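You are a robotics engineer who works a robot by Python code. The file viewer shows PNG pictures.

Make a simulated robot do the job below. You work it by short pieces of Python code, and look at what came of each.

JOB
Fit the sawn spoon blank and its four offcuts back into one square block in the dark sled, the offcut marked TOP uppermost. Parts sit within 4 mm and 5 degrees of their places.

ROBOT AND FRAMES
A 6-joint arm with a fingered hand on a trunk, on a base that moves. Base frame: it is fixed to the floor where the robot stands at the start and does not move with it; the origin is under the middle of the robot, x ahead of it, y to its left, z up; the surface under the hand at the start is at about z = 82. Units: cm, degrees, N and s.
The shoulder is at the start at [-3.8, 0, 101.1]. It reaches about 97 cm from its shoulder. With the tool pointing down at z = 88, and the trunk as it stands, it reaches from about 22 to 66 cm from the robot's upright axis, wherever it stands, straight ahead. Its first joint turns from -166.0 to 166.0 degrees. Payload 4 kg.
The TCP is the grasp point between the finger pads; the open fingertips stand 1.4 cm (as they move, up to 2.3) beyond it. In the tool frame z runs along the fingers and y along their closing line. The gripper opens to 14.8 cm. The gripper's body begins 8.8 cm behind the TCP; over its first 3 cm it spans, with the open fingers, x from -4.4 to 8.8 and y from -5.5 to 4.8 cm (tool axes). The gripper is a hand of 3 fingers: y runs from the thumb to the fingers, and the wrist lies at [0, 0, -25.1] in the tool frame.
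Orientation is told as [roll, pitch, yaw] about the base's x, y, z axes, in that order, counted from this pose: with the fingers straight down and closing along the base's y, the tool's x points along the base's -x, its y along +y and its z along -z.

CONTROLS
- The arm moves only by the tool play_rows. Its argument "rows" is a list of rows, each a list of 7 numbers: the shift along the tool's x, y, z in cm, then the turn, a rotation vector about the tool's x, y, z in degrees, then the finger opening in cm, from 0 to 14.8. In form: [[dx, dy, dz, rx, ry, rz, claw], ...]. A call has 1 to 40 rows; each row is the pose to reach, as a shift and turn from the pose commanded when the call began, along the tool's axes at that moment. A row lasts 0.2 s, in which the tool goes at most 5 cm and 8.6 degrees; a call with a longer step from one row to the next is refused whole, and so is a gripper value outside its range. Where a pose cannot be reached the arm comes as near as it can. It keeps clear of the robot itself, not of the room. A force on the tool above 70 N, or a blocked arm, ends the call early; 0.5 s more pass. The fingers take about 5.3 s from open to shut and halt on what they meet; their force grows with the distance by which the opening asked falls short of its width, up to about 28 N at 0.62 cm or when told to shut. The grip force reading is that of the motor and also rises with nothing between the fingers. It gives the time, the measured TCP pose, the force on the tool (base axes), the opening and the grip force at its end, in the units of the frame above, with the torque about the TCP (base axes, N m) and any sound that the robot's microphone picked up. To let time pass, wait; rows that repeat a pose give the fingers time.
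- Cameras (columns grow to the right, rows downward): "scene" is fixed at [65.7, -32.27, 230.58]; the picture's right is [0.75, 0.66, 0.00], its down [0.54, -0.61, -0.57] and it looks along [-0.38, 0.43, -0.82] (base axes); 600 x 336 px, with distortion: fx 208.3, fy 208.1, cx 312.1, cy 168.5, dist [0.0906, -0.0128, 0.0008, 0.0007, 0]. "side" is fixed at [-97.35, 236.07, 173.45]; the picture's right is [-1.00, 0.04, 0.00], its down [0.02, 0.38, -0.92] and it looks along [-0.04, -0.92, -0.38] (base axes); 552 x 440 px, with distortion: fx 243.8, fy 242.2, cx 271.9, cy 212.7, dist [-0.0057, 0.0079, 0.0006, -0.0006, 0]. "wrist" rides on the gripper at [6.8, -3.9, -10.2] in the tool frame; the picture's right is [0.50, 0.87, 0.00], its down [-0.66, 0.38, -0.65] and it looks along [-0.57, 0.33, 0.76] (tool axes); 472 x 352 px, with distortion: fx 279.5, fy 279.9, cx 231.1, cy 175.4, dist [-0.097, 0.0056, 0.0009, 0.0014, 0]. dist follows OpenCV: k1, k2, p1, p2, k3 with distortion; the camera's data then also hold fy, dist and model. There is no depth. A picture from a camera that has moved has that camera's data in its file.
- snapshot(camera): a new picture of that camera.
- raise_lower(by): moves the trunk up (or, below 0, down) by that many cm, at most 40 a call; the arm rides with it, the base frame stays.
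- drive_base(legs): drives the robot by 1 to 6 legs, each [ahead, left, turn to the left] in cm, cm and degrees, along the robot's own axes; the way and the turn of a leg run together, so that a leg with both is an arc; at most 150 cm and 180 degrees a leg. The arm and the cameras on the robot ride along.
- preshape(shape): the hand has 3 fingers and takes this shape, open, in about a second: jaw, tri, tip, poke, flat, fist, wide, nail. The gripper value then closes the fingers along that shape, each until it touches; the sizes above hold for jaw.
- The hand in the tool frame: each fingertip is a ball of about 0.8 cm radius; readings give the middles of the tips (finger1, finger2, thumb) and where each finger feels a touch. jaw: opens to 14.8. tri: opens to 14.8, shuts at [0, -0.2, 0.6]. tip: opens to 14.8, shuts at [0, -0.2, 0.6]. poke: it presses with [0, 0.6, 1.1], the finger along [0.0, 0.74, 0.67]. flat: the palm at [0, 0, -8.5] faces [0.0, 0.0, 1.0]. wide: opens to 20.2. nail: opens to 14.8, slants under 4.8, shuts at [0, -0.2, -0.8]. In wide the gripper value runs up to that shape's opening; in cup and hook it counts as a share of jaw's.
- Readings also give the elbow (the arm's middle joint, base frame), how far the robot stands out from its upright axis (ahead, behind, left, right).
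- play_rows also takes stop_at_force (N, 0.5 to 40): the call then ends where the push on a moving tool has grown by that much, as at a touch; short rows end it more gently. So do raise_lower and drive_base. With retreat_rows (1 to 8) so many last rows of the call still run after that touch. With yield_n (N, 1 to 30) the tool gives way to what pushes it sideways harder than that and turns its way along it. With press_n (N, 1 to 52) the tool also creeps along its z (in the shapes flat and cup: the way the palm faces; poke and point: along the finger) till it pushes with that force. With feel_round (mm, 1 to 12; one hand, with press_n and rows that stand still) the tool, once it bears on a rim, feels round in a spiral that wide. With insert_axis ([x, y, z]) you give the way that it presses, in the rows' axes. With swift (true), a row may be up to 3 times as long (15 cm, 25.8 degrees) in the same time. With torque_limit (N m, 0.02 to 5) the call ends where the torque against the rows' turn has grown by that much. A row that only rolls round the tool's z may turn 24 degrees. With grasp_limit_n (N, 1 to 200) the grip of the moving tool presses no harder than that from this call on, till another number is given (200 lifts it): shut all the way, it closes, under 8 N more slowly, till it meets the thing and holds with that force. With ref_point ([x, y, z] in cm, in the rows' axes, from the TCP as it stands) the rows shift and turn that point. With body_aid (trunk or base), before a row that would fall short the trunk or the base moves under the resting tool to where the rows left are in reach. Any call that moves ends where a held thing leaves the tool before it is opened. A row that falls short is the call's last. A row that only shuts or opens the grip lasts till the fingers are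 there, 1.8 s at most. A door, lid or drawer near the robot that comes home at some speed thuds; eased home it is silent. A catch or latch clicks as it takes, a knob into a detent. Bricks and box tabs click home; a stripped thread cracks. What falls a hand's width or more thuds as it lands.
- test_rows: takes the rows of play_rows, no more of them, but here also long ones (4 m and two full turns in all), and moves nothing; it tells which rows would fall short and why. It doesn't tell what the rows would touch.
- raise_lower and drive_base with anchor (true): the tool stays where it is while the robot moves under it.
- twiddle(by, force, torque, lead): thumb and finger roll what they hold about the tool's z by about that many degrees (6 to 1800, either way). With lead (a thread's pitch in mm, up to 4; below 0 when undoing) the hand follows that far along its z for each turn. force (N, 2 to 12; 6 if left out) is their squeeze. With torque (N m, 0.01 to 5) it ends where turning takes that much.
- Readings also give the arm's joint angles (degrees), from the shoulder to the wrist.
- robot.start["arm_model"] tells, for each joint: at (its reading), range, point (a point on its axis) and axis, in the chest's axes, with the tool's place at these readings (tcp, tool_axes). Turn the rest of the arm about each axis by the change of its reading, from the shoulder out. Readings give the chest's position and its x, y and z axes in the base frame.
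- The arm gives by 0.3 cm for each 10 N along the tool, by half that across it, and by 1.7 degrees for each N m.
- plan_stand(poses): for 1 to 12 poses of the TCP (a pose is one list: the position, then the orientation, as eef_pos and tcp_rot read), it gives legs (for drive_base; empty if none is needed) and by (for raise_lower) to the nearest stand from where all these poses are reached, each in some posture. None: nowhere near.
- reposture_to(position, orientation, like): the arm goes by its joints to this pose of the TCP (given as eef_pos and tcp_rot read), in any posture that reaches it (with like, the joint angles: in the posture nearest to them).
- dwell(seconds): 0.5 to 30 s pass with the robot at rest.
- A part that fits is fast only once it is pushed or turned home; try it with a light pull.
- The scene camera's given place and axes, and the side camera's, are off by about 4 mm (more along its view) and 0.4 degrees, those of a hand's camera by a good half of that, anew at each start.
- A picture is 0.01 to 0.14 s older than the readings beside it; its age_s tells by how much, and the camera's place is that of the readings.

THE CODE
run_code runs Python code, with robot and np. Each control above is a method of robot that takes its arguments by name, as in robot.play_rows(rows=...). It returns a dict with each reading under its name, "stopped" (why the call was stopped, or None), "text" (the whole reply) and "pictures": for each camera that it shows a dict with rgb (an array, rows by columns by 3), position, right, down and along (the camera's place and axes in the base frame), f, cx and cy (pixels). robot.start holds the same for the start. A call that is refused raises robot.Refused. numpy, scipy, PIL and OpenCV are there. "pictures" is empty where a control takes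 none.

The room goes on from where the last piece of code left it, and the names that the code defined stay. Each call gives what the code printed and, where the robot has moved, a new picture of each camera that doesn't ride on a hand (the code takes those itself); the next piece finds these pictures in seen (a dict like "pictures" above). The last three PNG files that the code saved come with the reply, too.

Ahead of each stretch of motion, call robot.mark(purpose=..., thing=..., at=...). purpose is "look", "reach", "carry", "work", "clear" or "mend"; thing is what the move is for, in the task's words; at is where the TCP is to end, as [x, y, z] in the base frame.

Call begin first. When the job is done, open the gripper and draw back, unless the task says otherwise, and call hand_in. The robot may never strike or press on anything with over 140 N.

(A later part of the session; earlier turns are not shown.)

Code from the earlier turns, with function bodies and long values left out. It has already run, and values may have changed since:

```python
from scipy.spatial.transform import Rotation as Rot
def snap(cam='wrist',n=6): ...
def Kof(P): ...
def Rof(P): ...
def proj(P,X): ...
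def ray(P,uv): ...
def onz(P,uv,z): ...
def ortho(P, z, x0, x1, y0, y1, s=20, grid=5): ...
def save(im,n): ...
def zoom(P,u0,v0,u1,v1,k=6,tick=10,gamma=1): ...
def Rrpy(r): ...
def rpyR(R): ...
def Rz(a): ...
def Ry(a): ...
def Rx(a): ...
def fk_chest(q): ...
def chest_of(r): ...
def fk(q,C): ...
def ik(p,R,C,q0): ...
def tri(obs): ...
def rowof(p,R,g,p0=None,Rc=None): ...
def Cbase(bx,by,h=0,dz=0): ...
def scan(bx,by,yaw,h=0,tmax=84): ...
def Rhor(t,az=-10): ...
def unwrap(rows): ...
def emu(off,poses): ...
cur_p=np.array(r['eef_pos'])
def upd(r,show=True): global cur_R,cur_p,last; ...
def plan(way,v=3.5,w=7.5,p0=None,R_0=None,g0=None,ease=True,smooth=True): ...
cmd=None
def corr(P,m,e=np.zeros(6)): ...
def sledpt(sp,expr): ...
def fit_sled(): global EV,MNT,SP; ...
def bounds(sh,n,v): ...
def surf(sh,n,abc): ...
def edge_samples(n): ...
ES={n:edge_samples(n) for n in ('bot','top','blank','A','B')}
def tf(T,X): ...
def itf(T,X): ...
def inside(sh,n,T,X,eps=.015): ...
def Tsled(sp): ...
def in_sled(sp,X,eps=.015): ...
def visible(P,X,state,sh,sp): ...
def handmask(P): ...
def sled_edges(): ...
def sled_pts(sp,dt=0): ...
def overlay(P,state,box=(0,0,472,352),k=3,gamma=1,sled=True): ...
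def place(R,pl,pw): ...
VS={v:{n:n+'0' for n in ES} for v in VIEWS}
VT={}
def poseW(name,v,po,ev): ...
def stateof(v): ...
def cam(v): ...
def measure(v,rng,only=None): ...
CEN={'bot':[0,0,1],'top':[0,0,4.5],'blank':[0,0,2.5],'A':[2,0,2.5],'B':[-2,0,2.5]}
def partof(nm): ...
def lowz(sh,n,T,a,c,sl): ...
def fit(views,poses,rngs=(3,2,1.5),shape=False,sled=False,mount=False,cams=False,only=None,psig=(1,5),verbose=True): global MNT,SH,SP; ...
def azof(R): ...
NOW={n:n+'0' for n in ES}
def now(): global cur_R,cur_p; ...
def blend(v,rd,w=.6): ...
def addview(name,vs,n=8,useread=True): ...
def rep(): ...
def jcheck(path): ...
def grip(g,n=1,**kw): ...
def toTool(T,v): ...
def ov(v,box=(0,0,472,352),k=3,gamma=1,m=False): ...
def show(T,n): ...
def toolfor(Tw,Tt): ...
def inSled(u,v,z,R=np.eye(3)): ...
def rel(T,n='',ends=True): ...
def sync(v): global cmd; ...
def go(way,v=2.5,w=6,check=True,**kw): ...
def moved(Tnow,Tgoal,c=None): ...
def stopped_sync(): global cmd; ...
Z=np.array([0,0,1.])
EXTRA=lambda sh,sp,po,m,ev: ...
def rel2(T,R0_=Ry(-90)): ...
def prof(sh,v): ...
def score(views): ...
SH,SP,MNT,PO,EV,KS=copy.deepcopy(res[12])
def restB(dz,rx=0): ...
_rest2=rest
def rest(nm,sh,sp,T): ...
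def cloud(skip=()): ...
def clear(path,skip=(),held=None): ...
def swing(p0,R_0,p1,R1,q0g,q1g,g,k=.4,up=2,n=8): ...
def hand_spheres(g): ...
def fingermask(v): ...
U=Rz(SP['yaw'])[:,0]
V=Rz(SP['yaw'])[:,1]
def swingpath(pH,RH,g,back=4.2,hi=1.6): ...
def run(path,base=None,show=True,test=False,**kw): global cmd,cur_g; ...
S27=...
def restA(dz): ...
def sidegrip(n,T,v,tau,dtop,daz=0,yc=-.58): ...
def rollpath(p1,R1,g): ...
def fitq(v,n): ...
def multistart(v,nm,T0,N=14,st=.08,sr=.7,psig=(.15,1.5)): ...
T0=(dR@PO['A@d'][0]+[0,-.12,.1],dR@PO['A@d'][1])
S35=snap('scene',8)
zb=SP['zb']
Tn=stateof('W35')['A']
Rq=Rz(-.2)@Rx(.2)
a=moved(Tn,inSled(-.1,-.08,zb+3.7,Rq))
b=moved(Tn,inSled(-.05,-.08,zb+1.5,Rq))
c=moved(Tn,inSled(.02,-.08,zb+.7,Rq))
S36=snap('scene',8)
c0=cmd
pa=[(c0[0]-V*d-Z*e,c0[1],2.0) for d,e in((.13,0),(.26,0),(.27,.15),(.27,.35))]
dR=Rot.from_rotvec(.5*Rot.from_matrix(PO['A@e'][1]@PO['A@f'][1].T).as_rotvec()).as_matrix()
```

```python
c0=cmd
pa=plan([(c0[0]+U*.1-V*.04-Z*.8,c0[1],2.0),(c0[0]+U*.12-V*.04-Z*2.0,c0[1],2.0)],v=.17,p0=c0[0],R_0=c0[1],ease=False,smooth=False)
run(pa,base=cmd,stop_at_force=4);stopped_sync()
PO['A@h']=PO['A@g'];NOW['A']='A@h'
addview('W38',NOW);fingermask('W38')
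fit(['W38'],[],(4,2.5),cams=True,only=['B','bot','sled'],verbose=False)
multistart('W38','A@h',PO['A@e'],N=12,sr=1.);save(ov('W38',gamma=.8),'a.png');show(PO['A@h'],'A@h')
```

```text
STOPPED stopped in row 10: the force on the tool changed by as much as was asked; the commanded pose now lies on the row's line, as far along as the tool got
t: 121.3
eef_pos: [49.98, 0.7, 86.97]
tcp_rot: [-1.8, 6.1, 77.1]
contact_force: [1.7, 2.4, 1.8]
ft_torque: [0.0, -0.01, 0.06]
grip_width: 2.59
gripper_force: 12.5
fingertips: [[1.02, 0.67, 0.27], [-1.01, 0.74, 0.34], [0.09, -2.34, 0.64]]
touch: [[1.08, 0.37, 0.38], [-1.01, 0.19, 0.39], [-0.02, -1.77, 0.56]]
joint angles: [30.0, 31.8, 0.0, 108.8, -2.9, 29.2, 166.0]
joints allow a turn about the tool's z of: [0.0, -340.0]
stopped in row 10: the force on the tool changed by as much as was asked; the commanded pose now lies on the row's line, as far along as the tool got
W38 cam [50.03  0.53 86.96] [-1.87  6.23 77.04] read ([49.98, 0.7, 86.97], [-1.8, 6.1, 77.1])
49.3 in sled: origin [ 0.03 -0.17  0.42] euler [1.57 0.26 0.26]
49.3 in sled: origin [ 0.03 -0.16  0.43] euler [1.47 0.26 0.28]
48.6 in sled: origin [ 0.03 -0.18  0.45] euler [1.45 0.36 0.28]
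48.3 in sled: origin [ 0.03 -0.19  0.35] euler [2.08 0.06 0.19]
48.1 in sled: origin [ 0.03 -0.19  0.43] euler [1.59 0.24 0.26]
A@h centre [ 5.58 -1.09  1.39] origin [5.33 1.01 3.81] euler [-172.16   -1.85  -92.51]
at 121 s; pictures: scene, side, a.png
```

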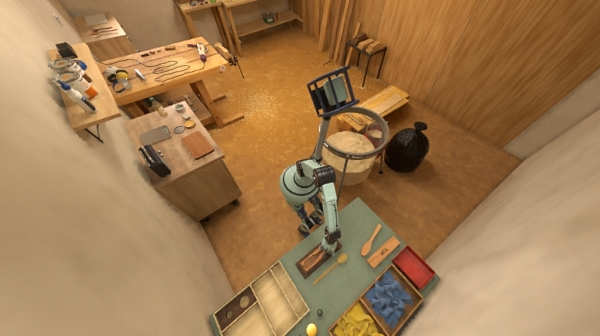

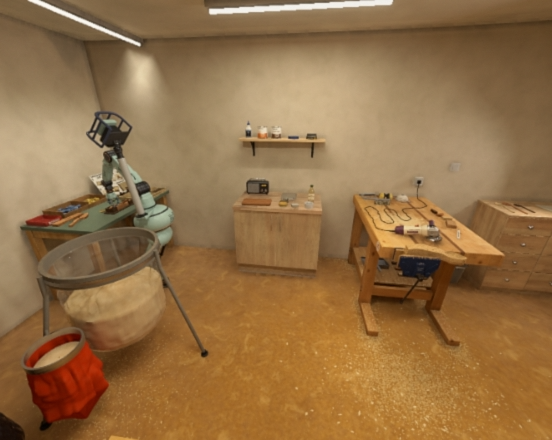

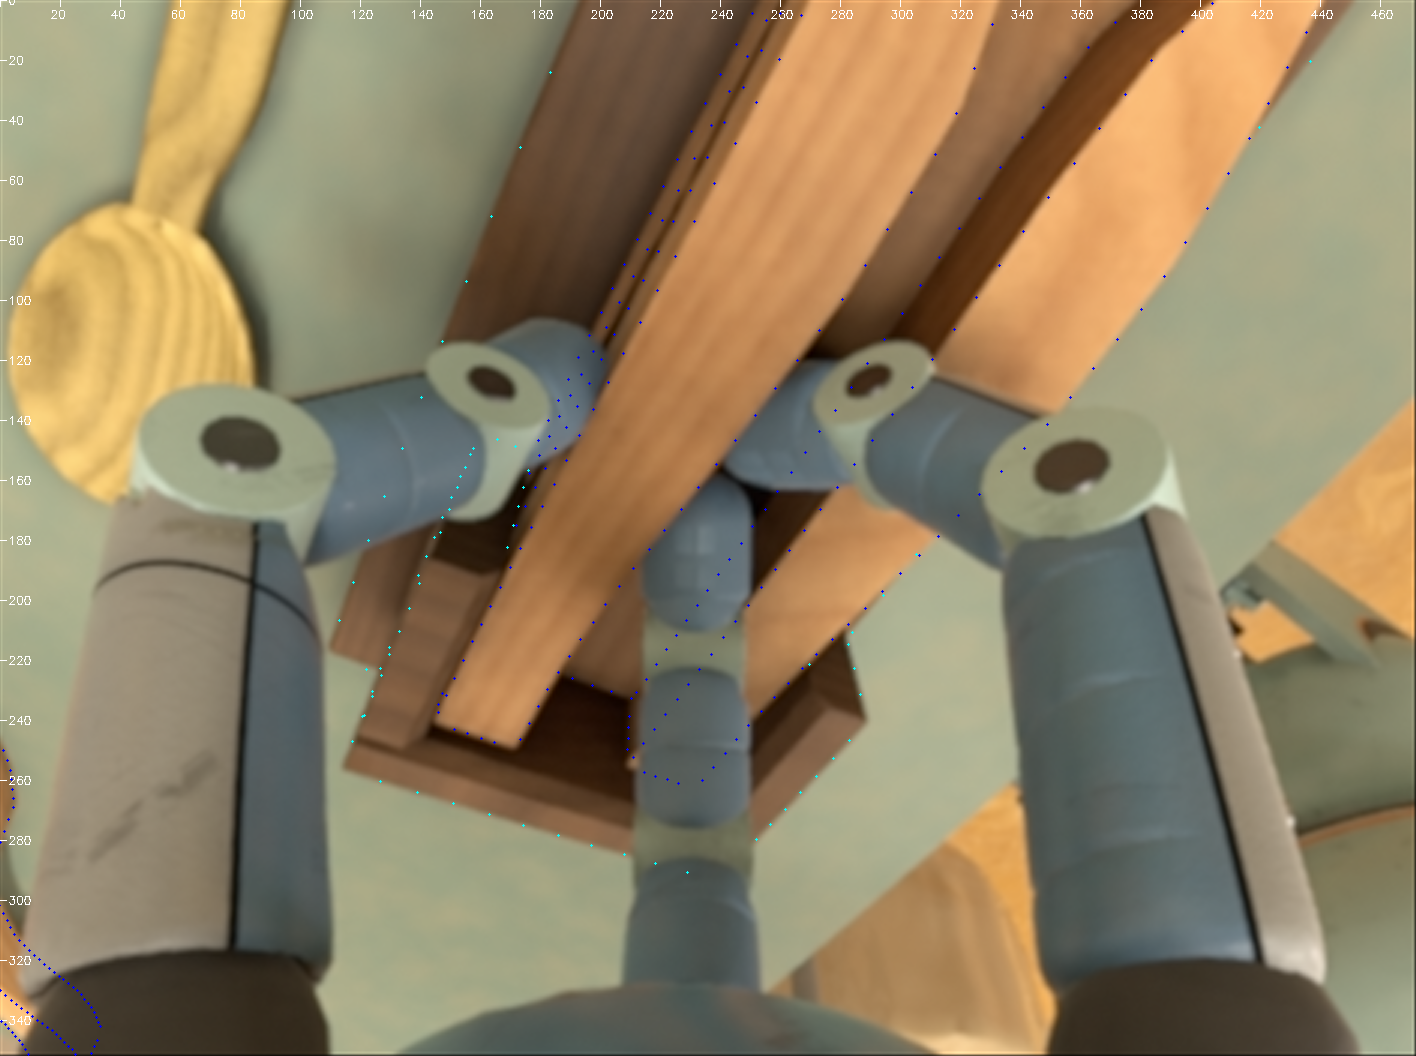

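```python
robot.mark(purpose='clear',thing='far side offcut',at=(cur_p+[0,0,5]).tolist())
sync('W38');c0=cmd
run([(c0[0]+U*a+V*.1,c0[1],3.1) for a in (.08,.16,.26,.34)],base=cmd)
PO['A1']=inSled(.08,-.1,zb+.05);NOW['A']='A1'
addview('W39',NOW);fingermask('W39')
fit(['W39'],[],(4,2.5),cams=True,only=['B','bot','sled'],verbose=False)
multistart('W39','A1',PO['A1'],N=8,sr=.5,psig=(.2,1.5));save(ov('W39',gamma=.8),'a.png')
```

```text
t: 122.6
eef_pos: [50.4, 0.72, 87.1]
tcp_rot: [-1.8, 6.0, 76.9]
contact_force: [-2.6, 0.2, 0.2]
ft_torque: [-0.01, 0.01, 0.03]
grip_width: 2.8
gripper_force: 0.1
fingertips: [[1.32, 0.99, 0.3], [-1.19, 0.89, 0.23], [0.09, -2.34, 0.64]]
touch: [[1.33, 0.31, 0.27], [-1.17, 0.33, 0.25], [0.0, -1.66, 0.57]]
joint angles: [29.8, 31.9, 0.0, 108.2, -2.8, 29.6, 166.3]
joints allow a turn about the tool's z of: [0.0, -340.0]
W39 cam [50.28  0.53 87.14] [-1.75  5.99 76.98] read ([50.4, 0.72, 87.1], [-1.8, 6.0, 76.9])
34.0 in sled: origin [ 0.02 -0.23  0.41] euler [0.12 1.39 0.34]
32.8 in sled: origin [ 0.05 -0.12  0.37] euler [ 1.59  0.82 -0.03]
32.8 in sled: origin [ 0.09 -0.15  0.38] euler [1.56 0.44 0.01]
32.8 in sled: origin [ 0.07 -0.14  0.37] euler [ 1.6   0.59 -0.02]
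32.8 in sled: origin [ 0.03 -0.13  0.33] euler [ 1.83  0.99 -0.07]
at 123 s; pictures: scene, side, a.png
```

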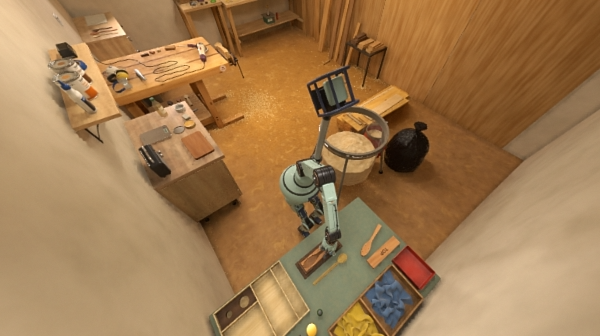

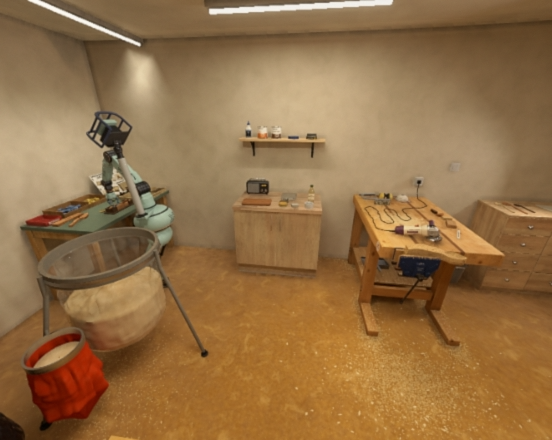

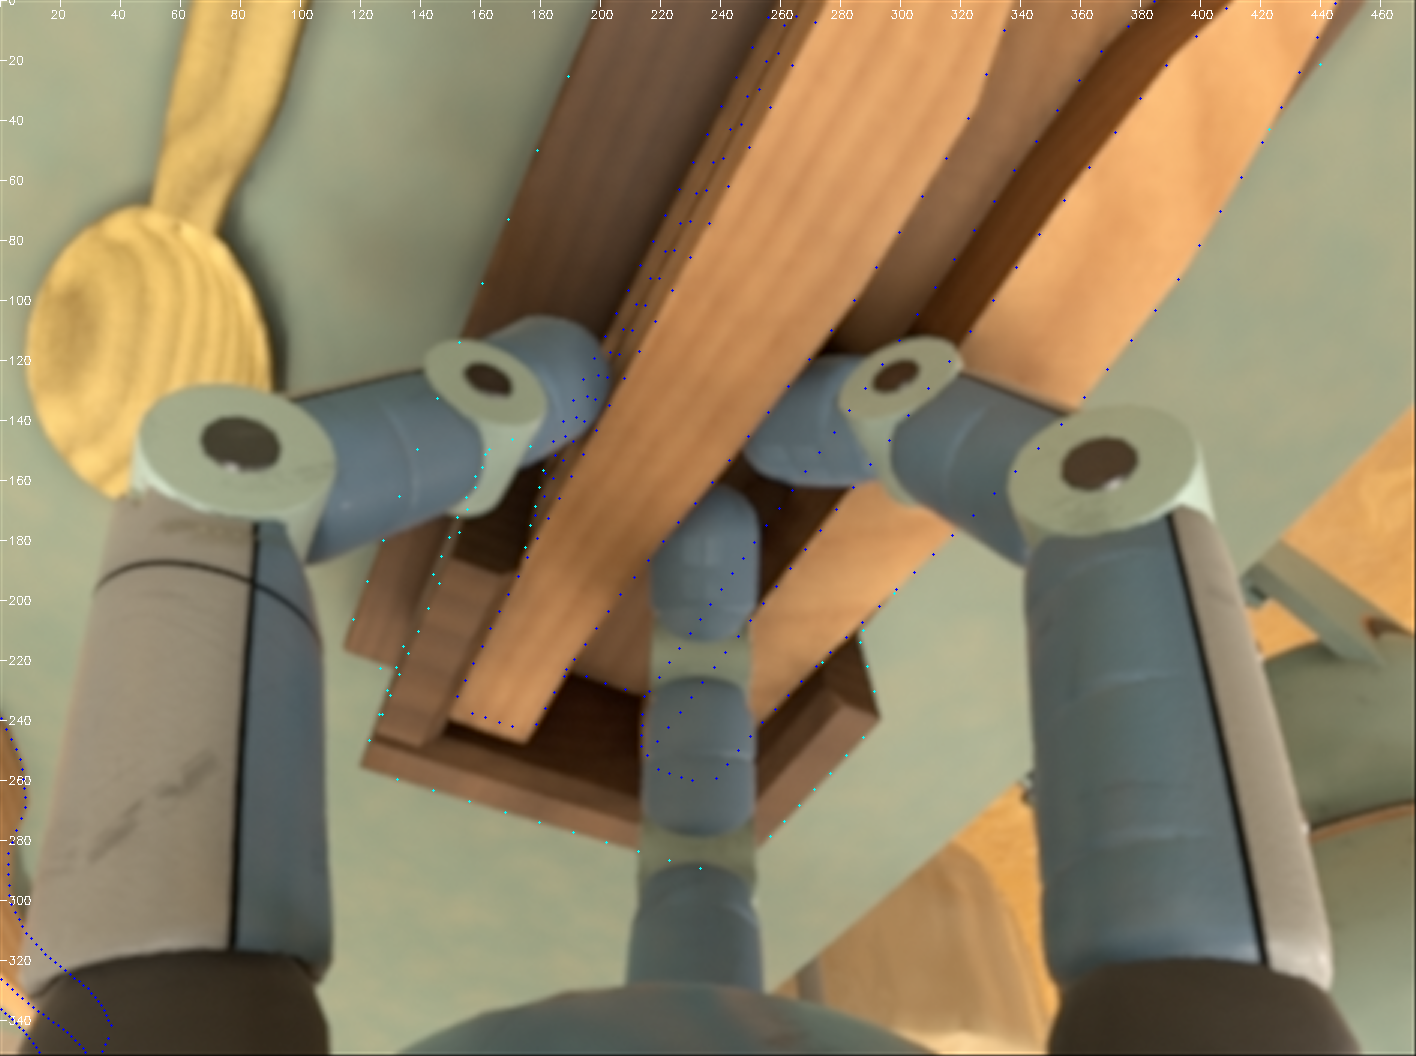

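```python
c0=cmd
run([(c0[0]-U*a+Z*z,c0[1],3.7) for a,z in ((.03,0),(.06,.05),(.1,.15),(.12,.3))],base=cmd)
PO['A1']=inSled(.08,-.1,zb+.05);PO['Ax']=inSled(.07,-.14,zb+.37,Rx(1.6));VS['W39']['A']='Ax'
addview('W40',NOW);fingermask('W40')
fit(['W40'],[],(4,2.5),cams=True,only=['B','bot','sled'],verbose=False)
multistart('W40','A1',PO['A1'],N=8,sr=.5,psig=(.2,1.5));save(ov('W40',gamma=.8),'a.png')
```

```text
t: 124.1
eef_pos: [50.33, 0.67, 87.36]
tcp_rot: [-1.9, 6.0, 76.9]
contact_force: [-1.4, 0.7, 0.4]
ft_torque: [0.03, -0.01, 0.01]
grip_width: 3.54
gripper_force: 0.1
fingertips: [[1.59, 0.89, 0.22], [-1.65, 0.88, 0.4], [-0.02, -2.62, 0.5]]
touch: [[1.59, 0.21, 0.38], [-1.57, 0.23, 0.33], -]
joint angles: [29.9, 31.5, 0.0, 108.5, -2.8, 29.8, 166.2]
joints allow a turn about the tool's z of: [0.0, -340.0]
W40 cam [50.26  0.62 87.31] [-1.9   6.14 76.82] read ([50.33, 0.67, 87.36], [-1.9, 6.0, 76.9])
48.5 in sled: origin [-0.1  -0.15  0.54] euler [1.66 3.74 0.03]
34.3 in sled: origin [-0.02 -0.2   0.58] euler [1.48 2.82 0.08]
34.0 in sled: origin [ 0.11 -0.    0.51] euler [ 2.81  0.97 -0.06]
33.5 in sled: origin [ 0.11 -0.19  0.57] euler [2.09 1.15 0.07]
33.2 in sled: origin [ 0.07 -0.21  0.57] euler [1.35 1.63 0.3 ]
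at 124 s; pictures: scene, side, a.png
```

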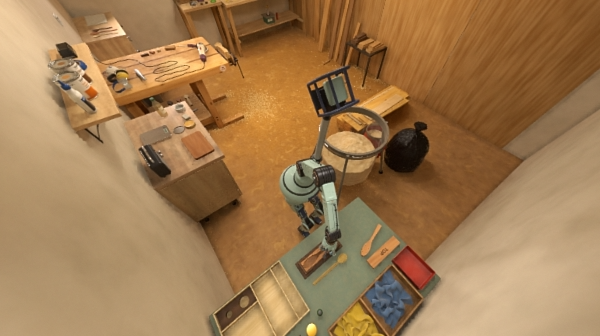

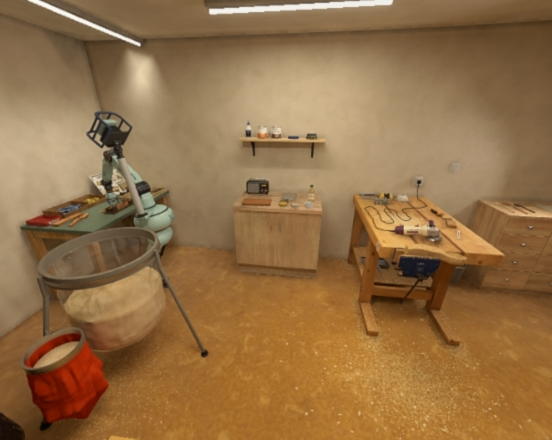

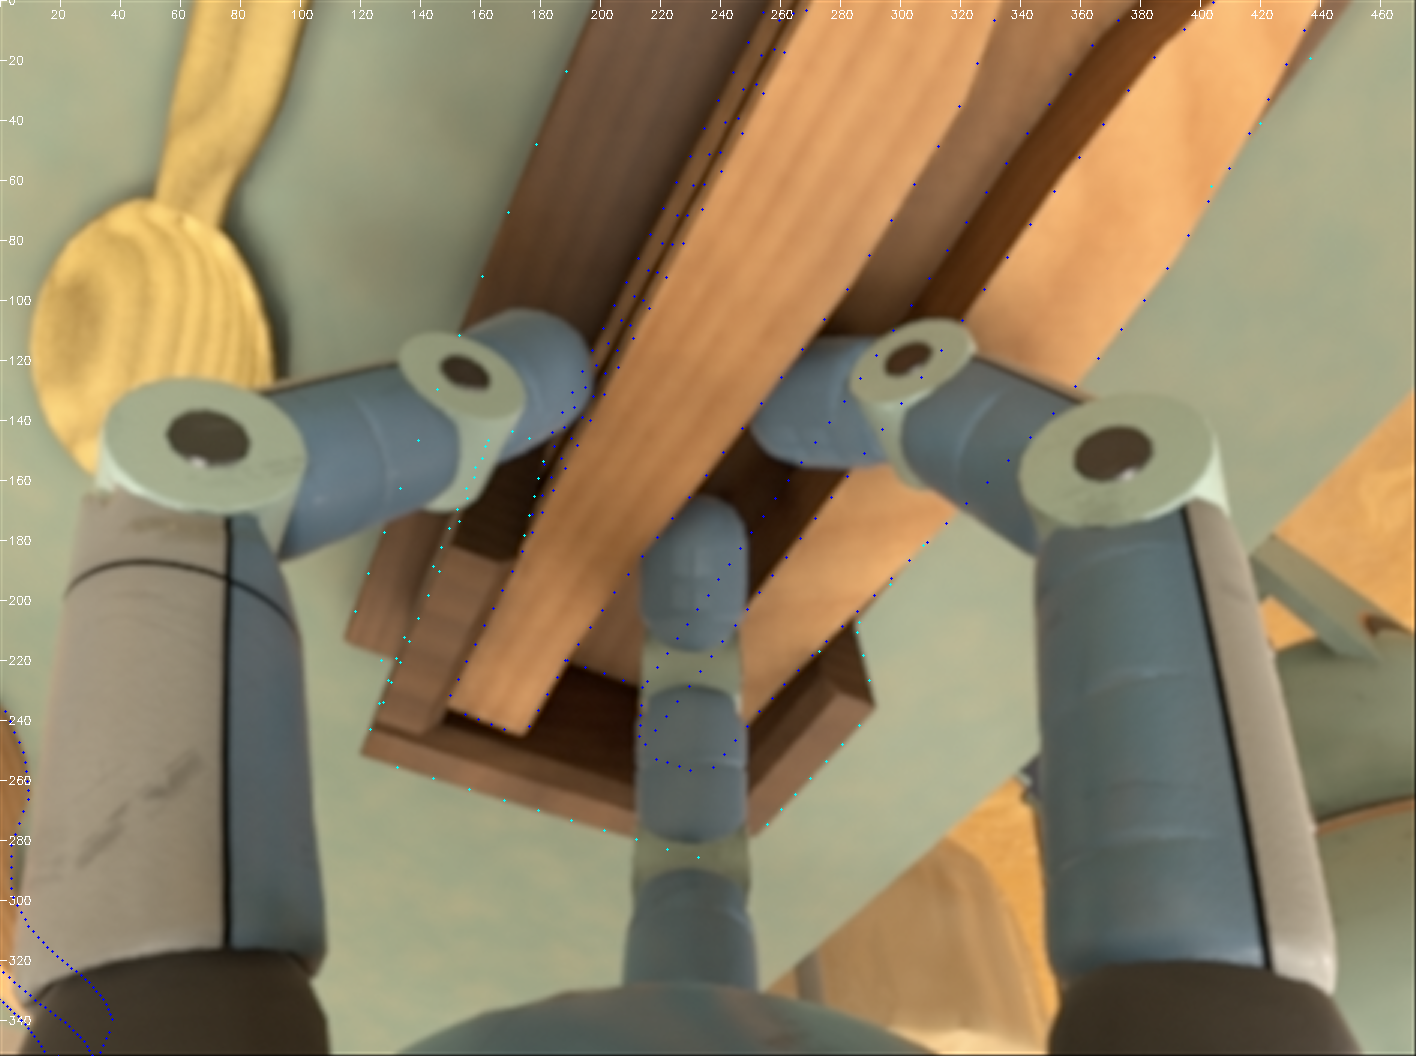

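```python
c0=cmd
run([(c0[0]-U*a,c0[1],4.0) for a in (.1,.2)],base=cmd)
PO['Ay']=PO['A1'];VS['W40']['A']='Ay';PO['A1']=inSled(.08,-.1,zb+.05)
addview('W41',NOW);fingermask('W41')
fit(['W41'],[],(4,2.5),cams=True,only=['B','bot','sled'],verbose=False)
multistart('W41','A1',PO['A1'],N=8,sr=.5,psig=(.2,1.5));save(ov('W41',gamma=.8),'a.png')
```

```text
t: 125.4
eef_pos: [50.3, 0.89, 87.54]
tcp_rot: [-2.0, 6.1, 77.1]
contact_force: [4.0, 0.7, 1.9]
ft_torque: [-0.07, 0.04, 0.06]
grip_width: 4.09
gripper_force: 0.1
fingertips: [[2.24, 1.18, 0.54], [-2.43, 1.37, 0.61], [-0.02, -2.87, 0.59]]
touch: [[2.97, 2.08, 0.24], -, -]
joint angles: [29.9, 31.3, 0.0, 108.7, -2.9, 29.7, 166.2]
joints allow a turn about the tool's z of: [0.0, -340.0]
W41 cam [50.14  0.64 87.5 ] [-1.95  6.22 77.11] read ([50.3, 0.89, 87.54], [-2.0, 6.1, 77.1])
40.0 in sled: origin [ 0.1  -0.15  0.09] euler [ 0.33 -0.04  0.06]
39.8 in sled: origin [ 0.12 -0.16  0.09] euler [ 0.37 -0.27  0.07]
39.8 in sled: origin [ 0.1  -0.16  0.1 ] euler [ 0.37 -0.09  0.06]
39.6 in sled: origin [ 0.14 -0.18  0.1 ] euler [ 0.35 -0.54  0.11]
39.6 in sled: origin [ 0.14 -0.18  0.11] euler [ 0.33 -0.45  0.11]
at 125 s; pictures: scene, side, a.png
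```

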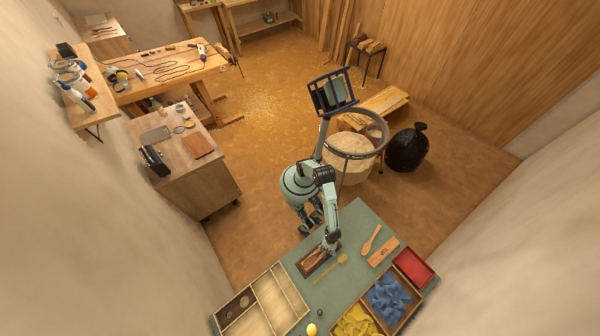

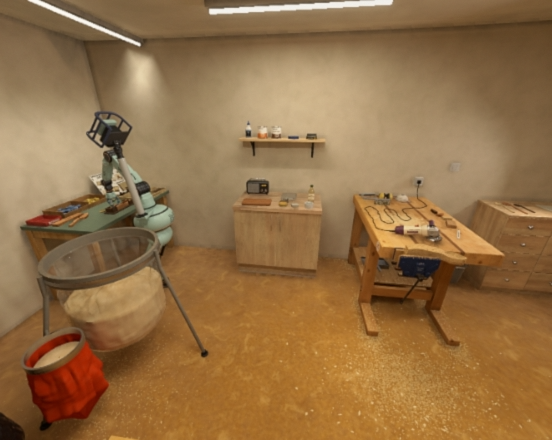

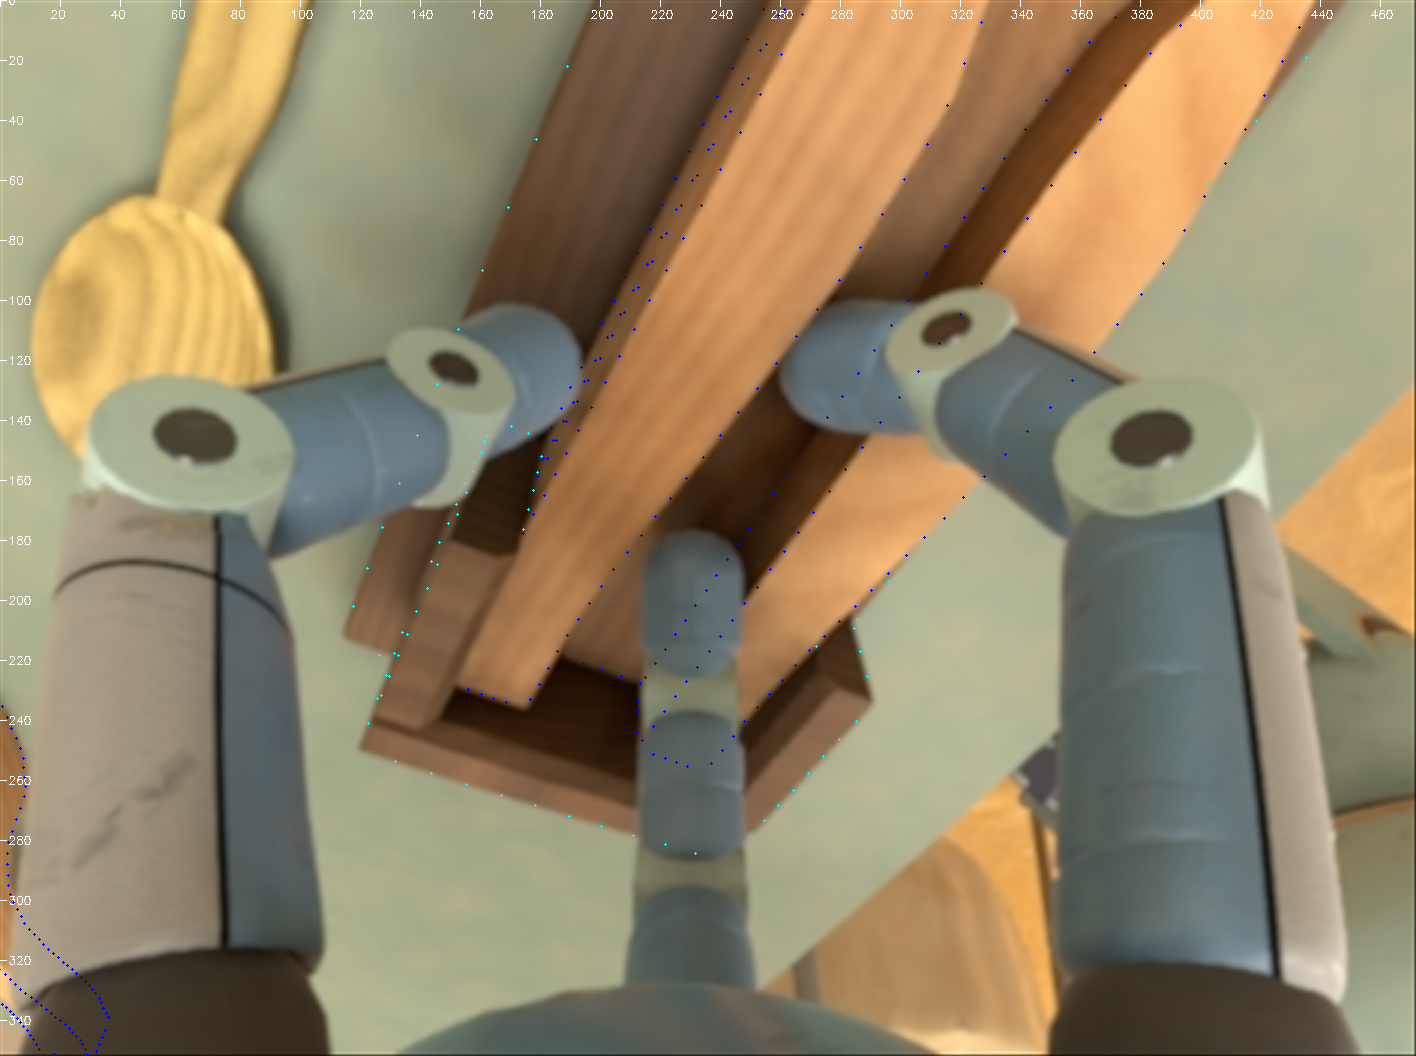

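```python
c0=cmd
up=[(c0[0]+U*a+Z*z,c0[1],4.0) for a,z in ((.14,.05),(.24,.2),(.28,.6),(.28,1.3),(.28,2.3),(.3,3.4))]
T=PO['blank0'];Rk=Rrpy([0,0,azof(T[1])-90]);lo1,hi1,_=prof(SH,np.array(.8))
pk=tf(T,np.array([.45,.8,float(hi1)-.08]));print(pk,rpyR(Rk))
pu=up[-1][0];pv=np.array([52.5,12,95.5])
W=[(pu+(pv-pu)*.3+Z*.8,Rrpy([0,0,140]),4),(pu+(pv-pu)*.65+Z*.5,Rrpy([0,0,200]),4),(pv,Rrpy([0,0,250]),4)]
pa=up+plan(W,v=2.5,w=7.4,p0=pu,R_0=c0[1]);Q=jcheck(pa);o=clear(pa[5:]);t=run(pa+[(pk+Z*5,Rk,4),(pk,Rk,4)],base=cmd,test=True);print(t)
if t.startswith('every'):
    run(up,base=cmd,show=False)
    robot.mark(purpose='reach',thing='spoon blank',at=pk.tolist())
    run(pa[6:],base=cmd)
    addview('W42',NOW);fingermask('W42');fit(['W42'],[],(4,2.5),cams=True);save(ov('W42',gamma=.8),'a.png')
    S42=snap('scene',8);save(ortho(S42,87,36,58,-25,15,28),'b.png')
```

```text
[68.66 27.11 85.01] [  0.     0.   -86.14]
joints min [ 20.  20.   0. 107.  -3.  30.  -2.] max [ 30.  31.   0. 110.   6.  43. 166.] step [0.8 1.2 0.  0.4 1.4 1.4 8.8] rows 30
bot min 3.95 at 0 end 9.83
top min 19.67 at 20 end 20.08
blank min 15.30 at 22 end 15.39
A min 2.27 at 0 end 7.82
B min 2.18 at 0 end 8.65
sled min 2.82 at 3 end 6.58
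table min 6.94 at 0 end 12.10
every row is in reach
t: 132.3
eef_pos: [52.63, 11.9, 95.75]
tcp_rot: [0.1, -0.1, -110.1]
contact_force: [0.3, -0.3, -0.3]
ft_torque: [0.01, 0.01, 0.02]
grip_width: 4.11
gripper_force: 0.1
fingertips: [[2.49, 1.38, 0.62], [-2.43, 1.37, 0.61], [-0.02, -2.87, 0.59]]
joint angles: [19.8, 20.4, 0.0, 109.3, 3.9, 42.9, -1.9]
joints allow a turn about the tool's z of: [170.0, -170.0]
W42 cam [52.56 11.95 95.6 ] [   0.09   -0.   -110.06] read ([52.63, 11.9, 95.75], [0.1, -0.1, -110.1])
W42  bot:3/0.74 top:15/0.21 blank:39/0.22 A:110/0.20 B:40/1.08 sled:109/0.16
at 132 s; pictures: scene, side, a.png, b.png
```

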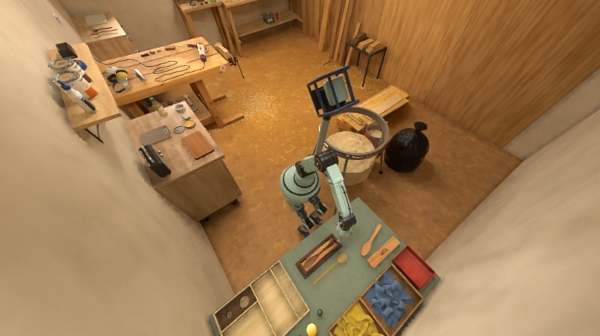

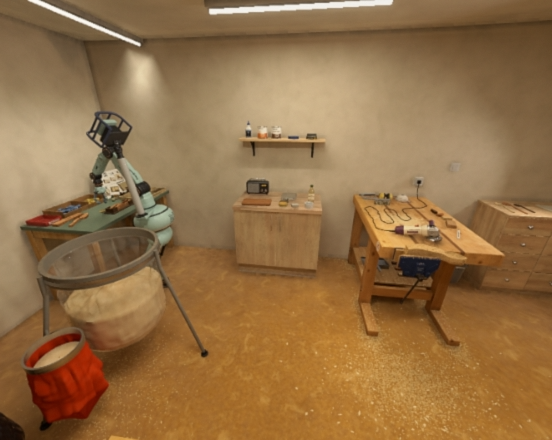

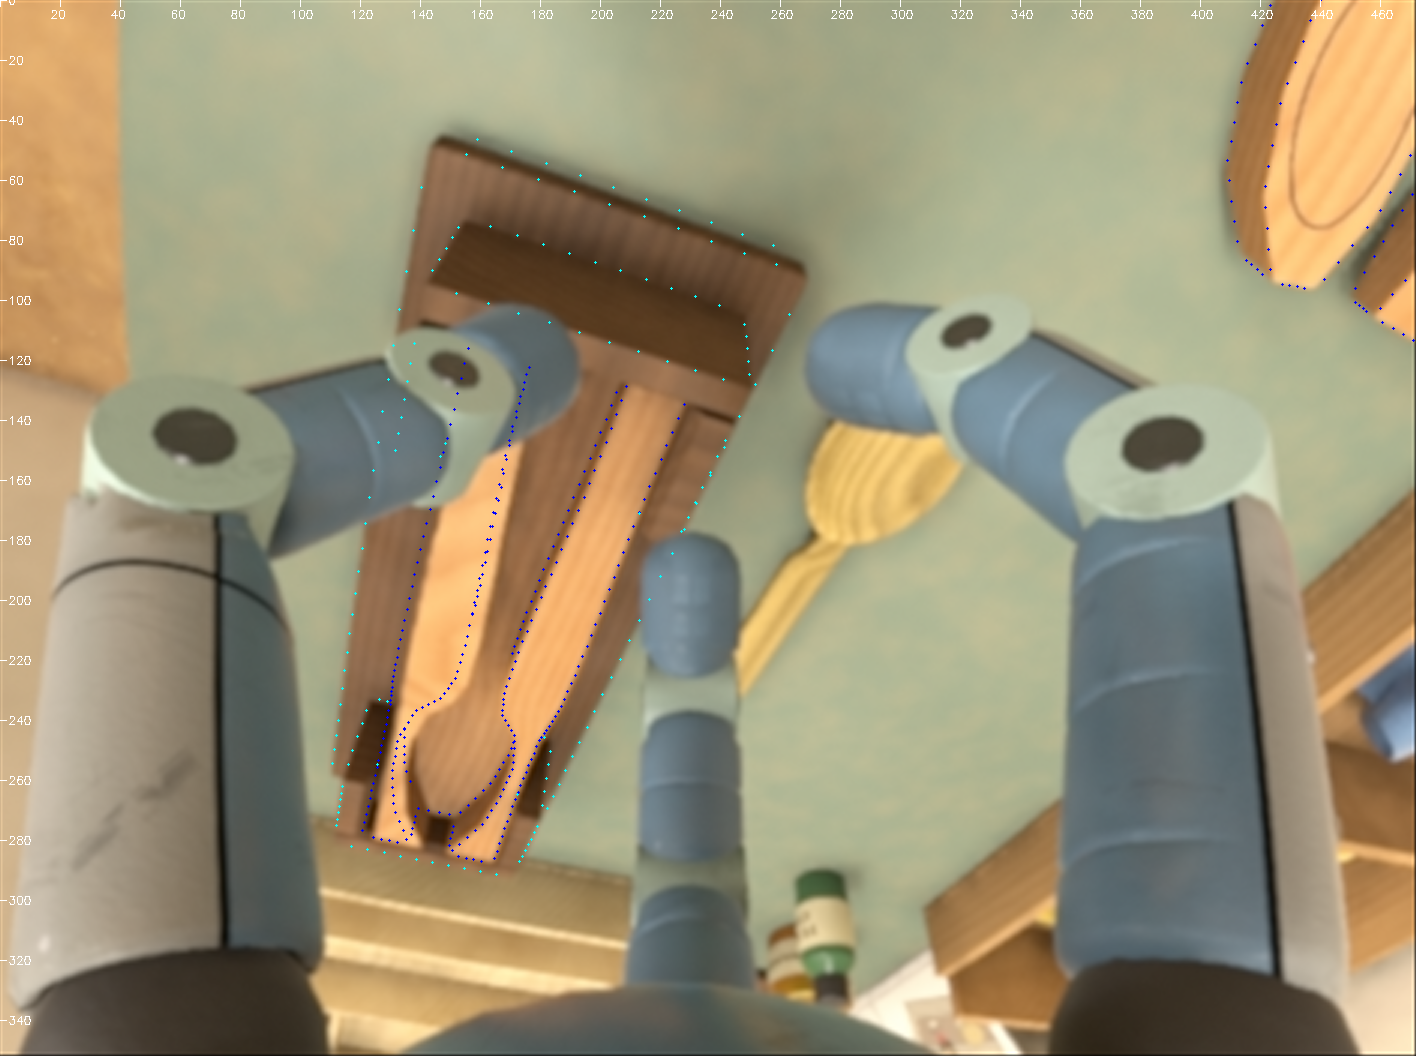

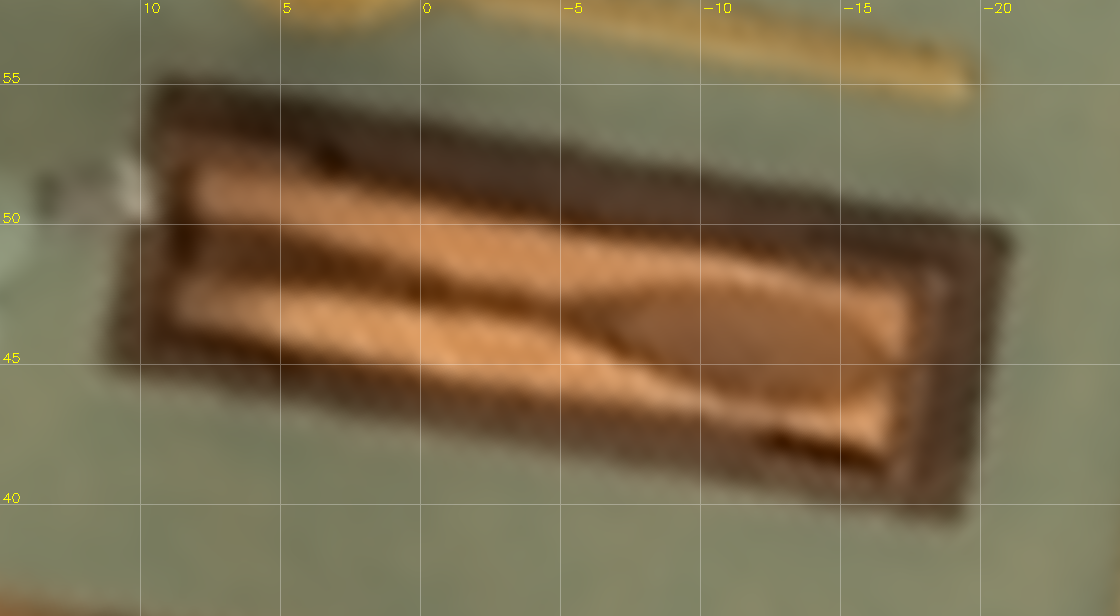

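```python
PO['B2']=inSled(.35,-.03,zb+.03);NOW['B']='B2';VS['W42']=dict(NOW)
def rest(nm,sh,sp,T):
    if nm in('A1','B2','B3'):
        d=itf(PO['bot1'],T[0]);e=Rot.from_matrix(PO['bot1'][1].T@T[1]).as_euler('xyz',degrees=True);return [d[2]/.08,e[0]/.3,e[1]/.5]
    if nm=='Br': return [(lowz(sh,'B',T,0,c,sl)-sp['zt'])/.04 for c in(0,1) for sl in (slice(0,1),slice(52,53))]
    if nm=='Ar': return [(lowz(sh,'A',T,0,c,sl)-sp['zt'])/.06 for c in(0,1) for sl in (slice(0,1),slice(51,52))]
    return _rest2(nm,sh,sp,T)
fit(['W42'],['A1','B2'],(3,2,1.5),cams=True,psig=(.3,1.5));rel(PO['A1'],'A');rel(PO['B2'],'B');save(ov('W42',(100,100,260,300),6,.8),'a.png')
Rn=Rrpy([0,0,SP['yaw']-90]);pn=inSled(-1.3,-6.1,86.75)[0]
clear([(pn+Z*d,Rn,4.1) for d in np.linspace(3,0,7)]);print()
o=clear([(pn-U*d,Rn,4.1) for d in np.linspace(0,1.2,7)]);print(np.round(o['B'],2))
```

```text
W42  bot:2/0.78 top:15/0.21 blank:39/0.19 A:108/0.22 B:36/0.17 sled:94/0.15
A in sled: origin [ 0.1  -0.02  0.09] euler [ 0.3  -0.2  -0.01]
B in sled: origin [ 0.4  -0.08  0.02] euler [ 0.11 -0.06  0.32]
bot min 0.57 at 6 end 0.57
top min 29.83 at 6 end 29.83
blank min 26.73 at 6 end 26.73
A min 0.19 at 6 end 0.19
B min 0.41 at 6 end 0.41
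sled min 1.77 at 6 end 1.77
table min 3.35 at 6 end 3.35

bot min 0.57 at 1 end 0.57
top min 29.83 at 0 end 30.61
blank min 26.73 at 0 end 27.41
A min 0.19 at 0 end 1.21
B min -0.71 at 6 end -0.71
sled min 1.40 at 6 end 1.40
table min 3.35 at 0 end 3.35
[ 0.41  0.23  0.04 -0.14 -0.33 -0.52 -0.71]
at 132 s; pictures: a.png
```

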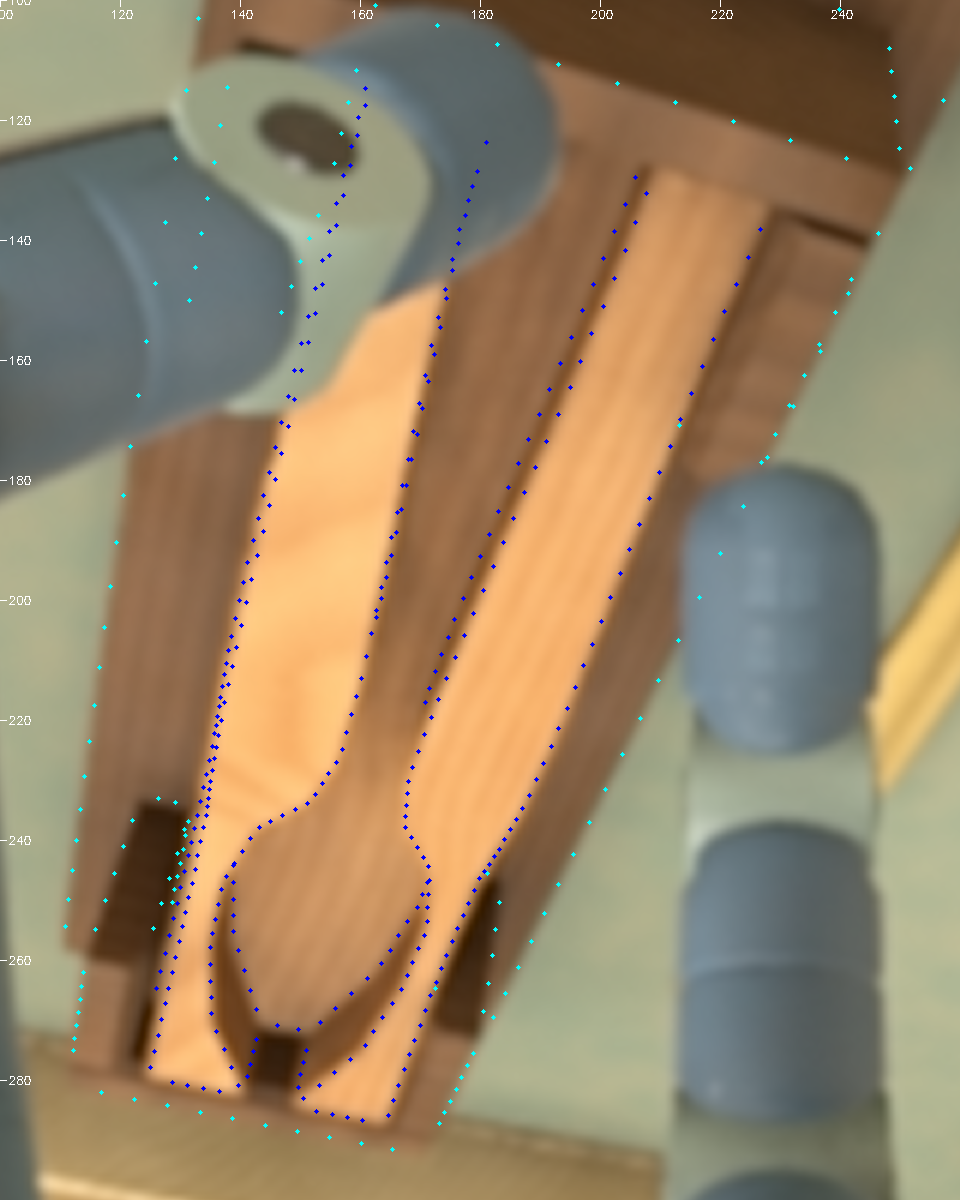

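```python
pn=inSled(-1.42,-6.5,86.65)[0]
o=clear([(pn+Z*d,Rn,4.0) for d in np.linspace(3,0,7)])
robot.mark(purpose='mend',thing='near side offcut',at=(pn-U*1.1).tolist())
go([(pn+Z*5+V*2,Rn,4),(pn+Z*3,Rn,4)],v=2.5,check=False,show=False)
print(cur_p-cmd[0])
go([(pn+Z*1.6,Rn,4)],v=.5,check=False,show=False,stop_at_force=3);stopped_sync()
addview('W43',NOW);fingermask('W43');fit(['W42','W43'],['A1','B2'],(4,2.5,1.5),cams=True,psig=(.3,1.5));print(VT['W43'][0]+EV['W43'][:3]-cmd[0]);rel(PO['A1'],'A');rel(PO['B2'],'B')
cmd=(VT['W43'][0]+EV['W43'][:3],VT['W43'][1])
go([(pn+Z*1.2,Rn,4),(pn,Rn,4)],v=.4,check=False,stop_at_force=3,show=False)
if cmd is not None:
    run([(pn-U*d,Rn,4) for d in (.25,.5,.7,.85,1.,1.1,1.2,1.3)],base=cmd,stop_at_force=2.5)
stopped_sync();print(itf(Tsled(SP),cur_p))
PO['B3']=inSled(-.08,-.05,zb+.03);NOW['B']='B3'
addview('W44',NOW);fingermask('W44');fit(['W44'],['B3'],(4,2.5,1.5),cams=True,psig=(.3,1.5));rel(PO['B3'],'B');save(ov('W44',gamma=.8),'a.png')
```

```text
bot min 0.60 at 6 end 0.60
top min 30.20 at 6 end 30.20
blank min 27.12 at 6 end 27.12
A min 0.47 at 6 end 0.47
B min 0.43 at 6 end 0.43
sled min 1.45 at 4 end 1.45
table min 3.25 at 6 end 3.25
[ 0.13 -0.09  0.05]
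W43 cam [ 45.22 -10.88  88.38] [  -0.04   -0.03 -100.72] read ([45.47, -10.81, 88.32], [-0.2, 0.0, -100.8])
W42  bot:2/0.59 top:15/0.23 blank:39/0.18 A:106/0.25 B:42/0.14 sled:91/0.13
W43  bot:23/0.17 A:54/0.20 B:65/0.23 sled:37/0.22
[ 0.05 -0.08  0.09]
A in sled: origin [ 0.12 -0.05  0.02] euler [ 0.2  -0.43 -0.03]
B in sled: origin [ 0.39 -0.08 -0.01] euler [0.36 0.02 0.35]
t: 139.6
eef_pos: [44.21, -10.48, 86.53]
tcp_rot: [0.0, -0.1, -100.9]
contact_force: [1.2, -0.7, 0.2]
ft_torque: [0.02, -0.02, -0.01]
grip_width: 4.2
gripper_force: 0.1
fingertips: [[2.44, 1.46, 0.52], [-2.43, 1.37, 0.61], [-0.02, -2.87, 0.59]]
touch: [[2.75, 0.97, 0.67], -, -]
joint angles: [46.5, 37.5, 0.0, 100.0, 9.2, 37.3, -42.4]
joints allow a turn about the tool's z of: [210.0, -130.0]
[-2.55 -6.45 86.53]
W44 cam [ 44.08 -10.51  86.54] [  -0.18   -0.   -100.9 ] read ([44.21, -10.48, 86.53], [0.0, -0.1, -100.9])
W44  bot:10/0.14 A:61/0.33 B:49/0.29 sled:45/0.28
B in sled: origin [-0.04 -0.01  0.02] euler [ 0.2  -0.32 -0.03]
at 140 s; pictures: scene, side, a.png
```

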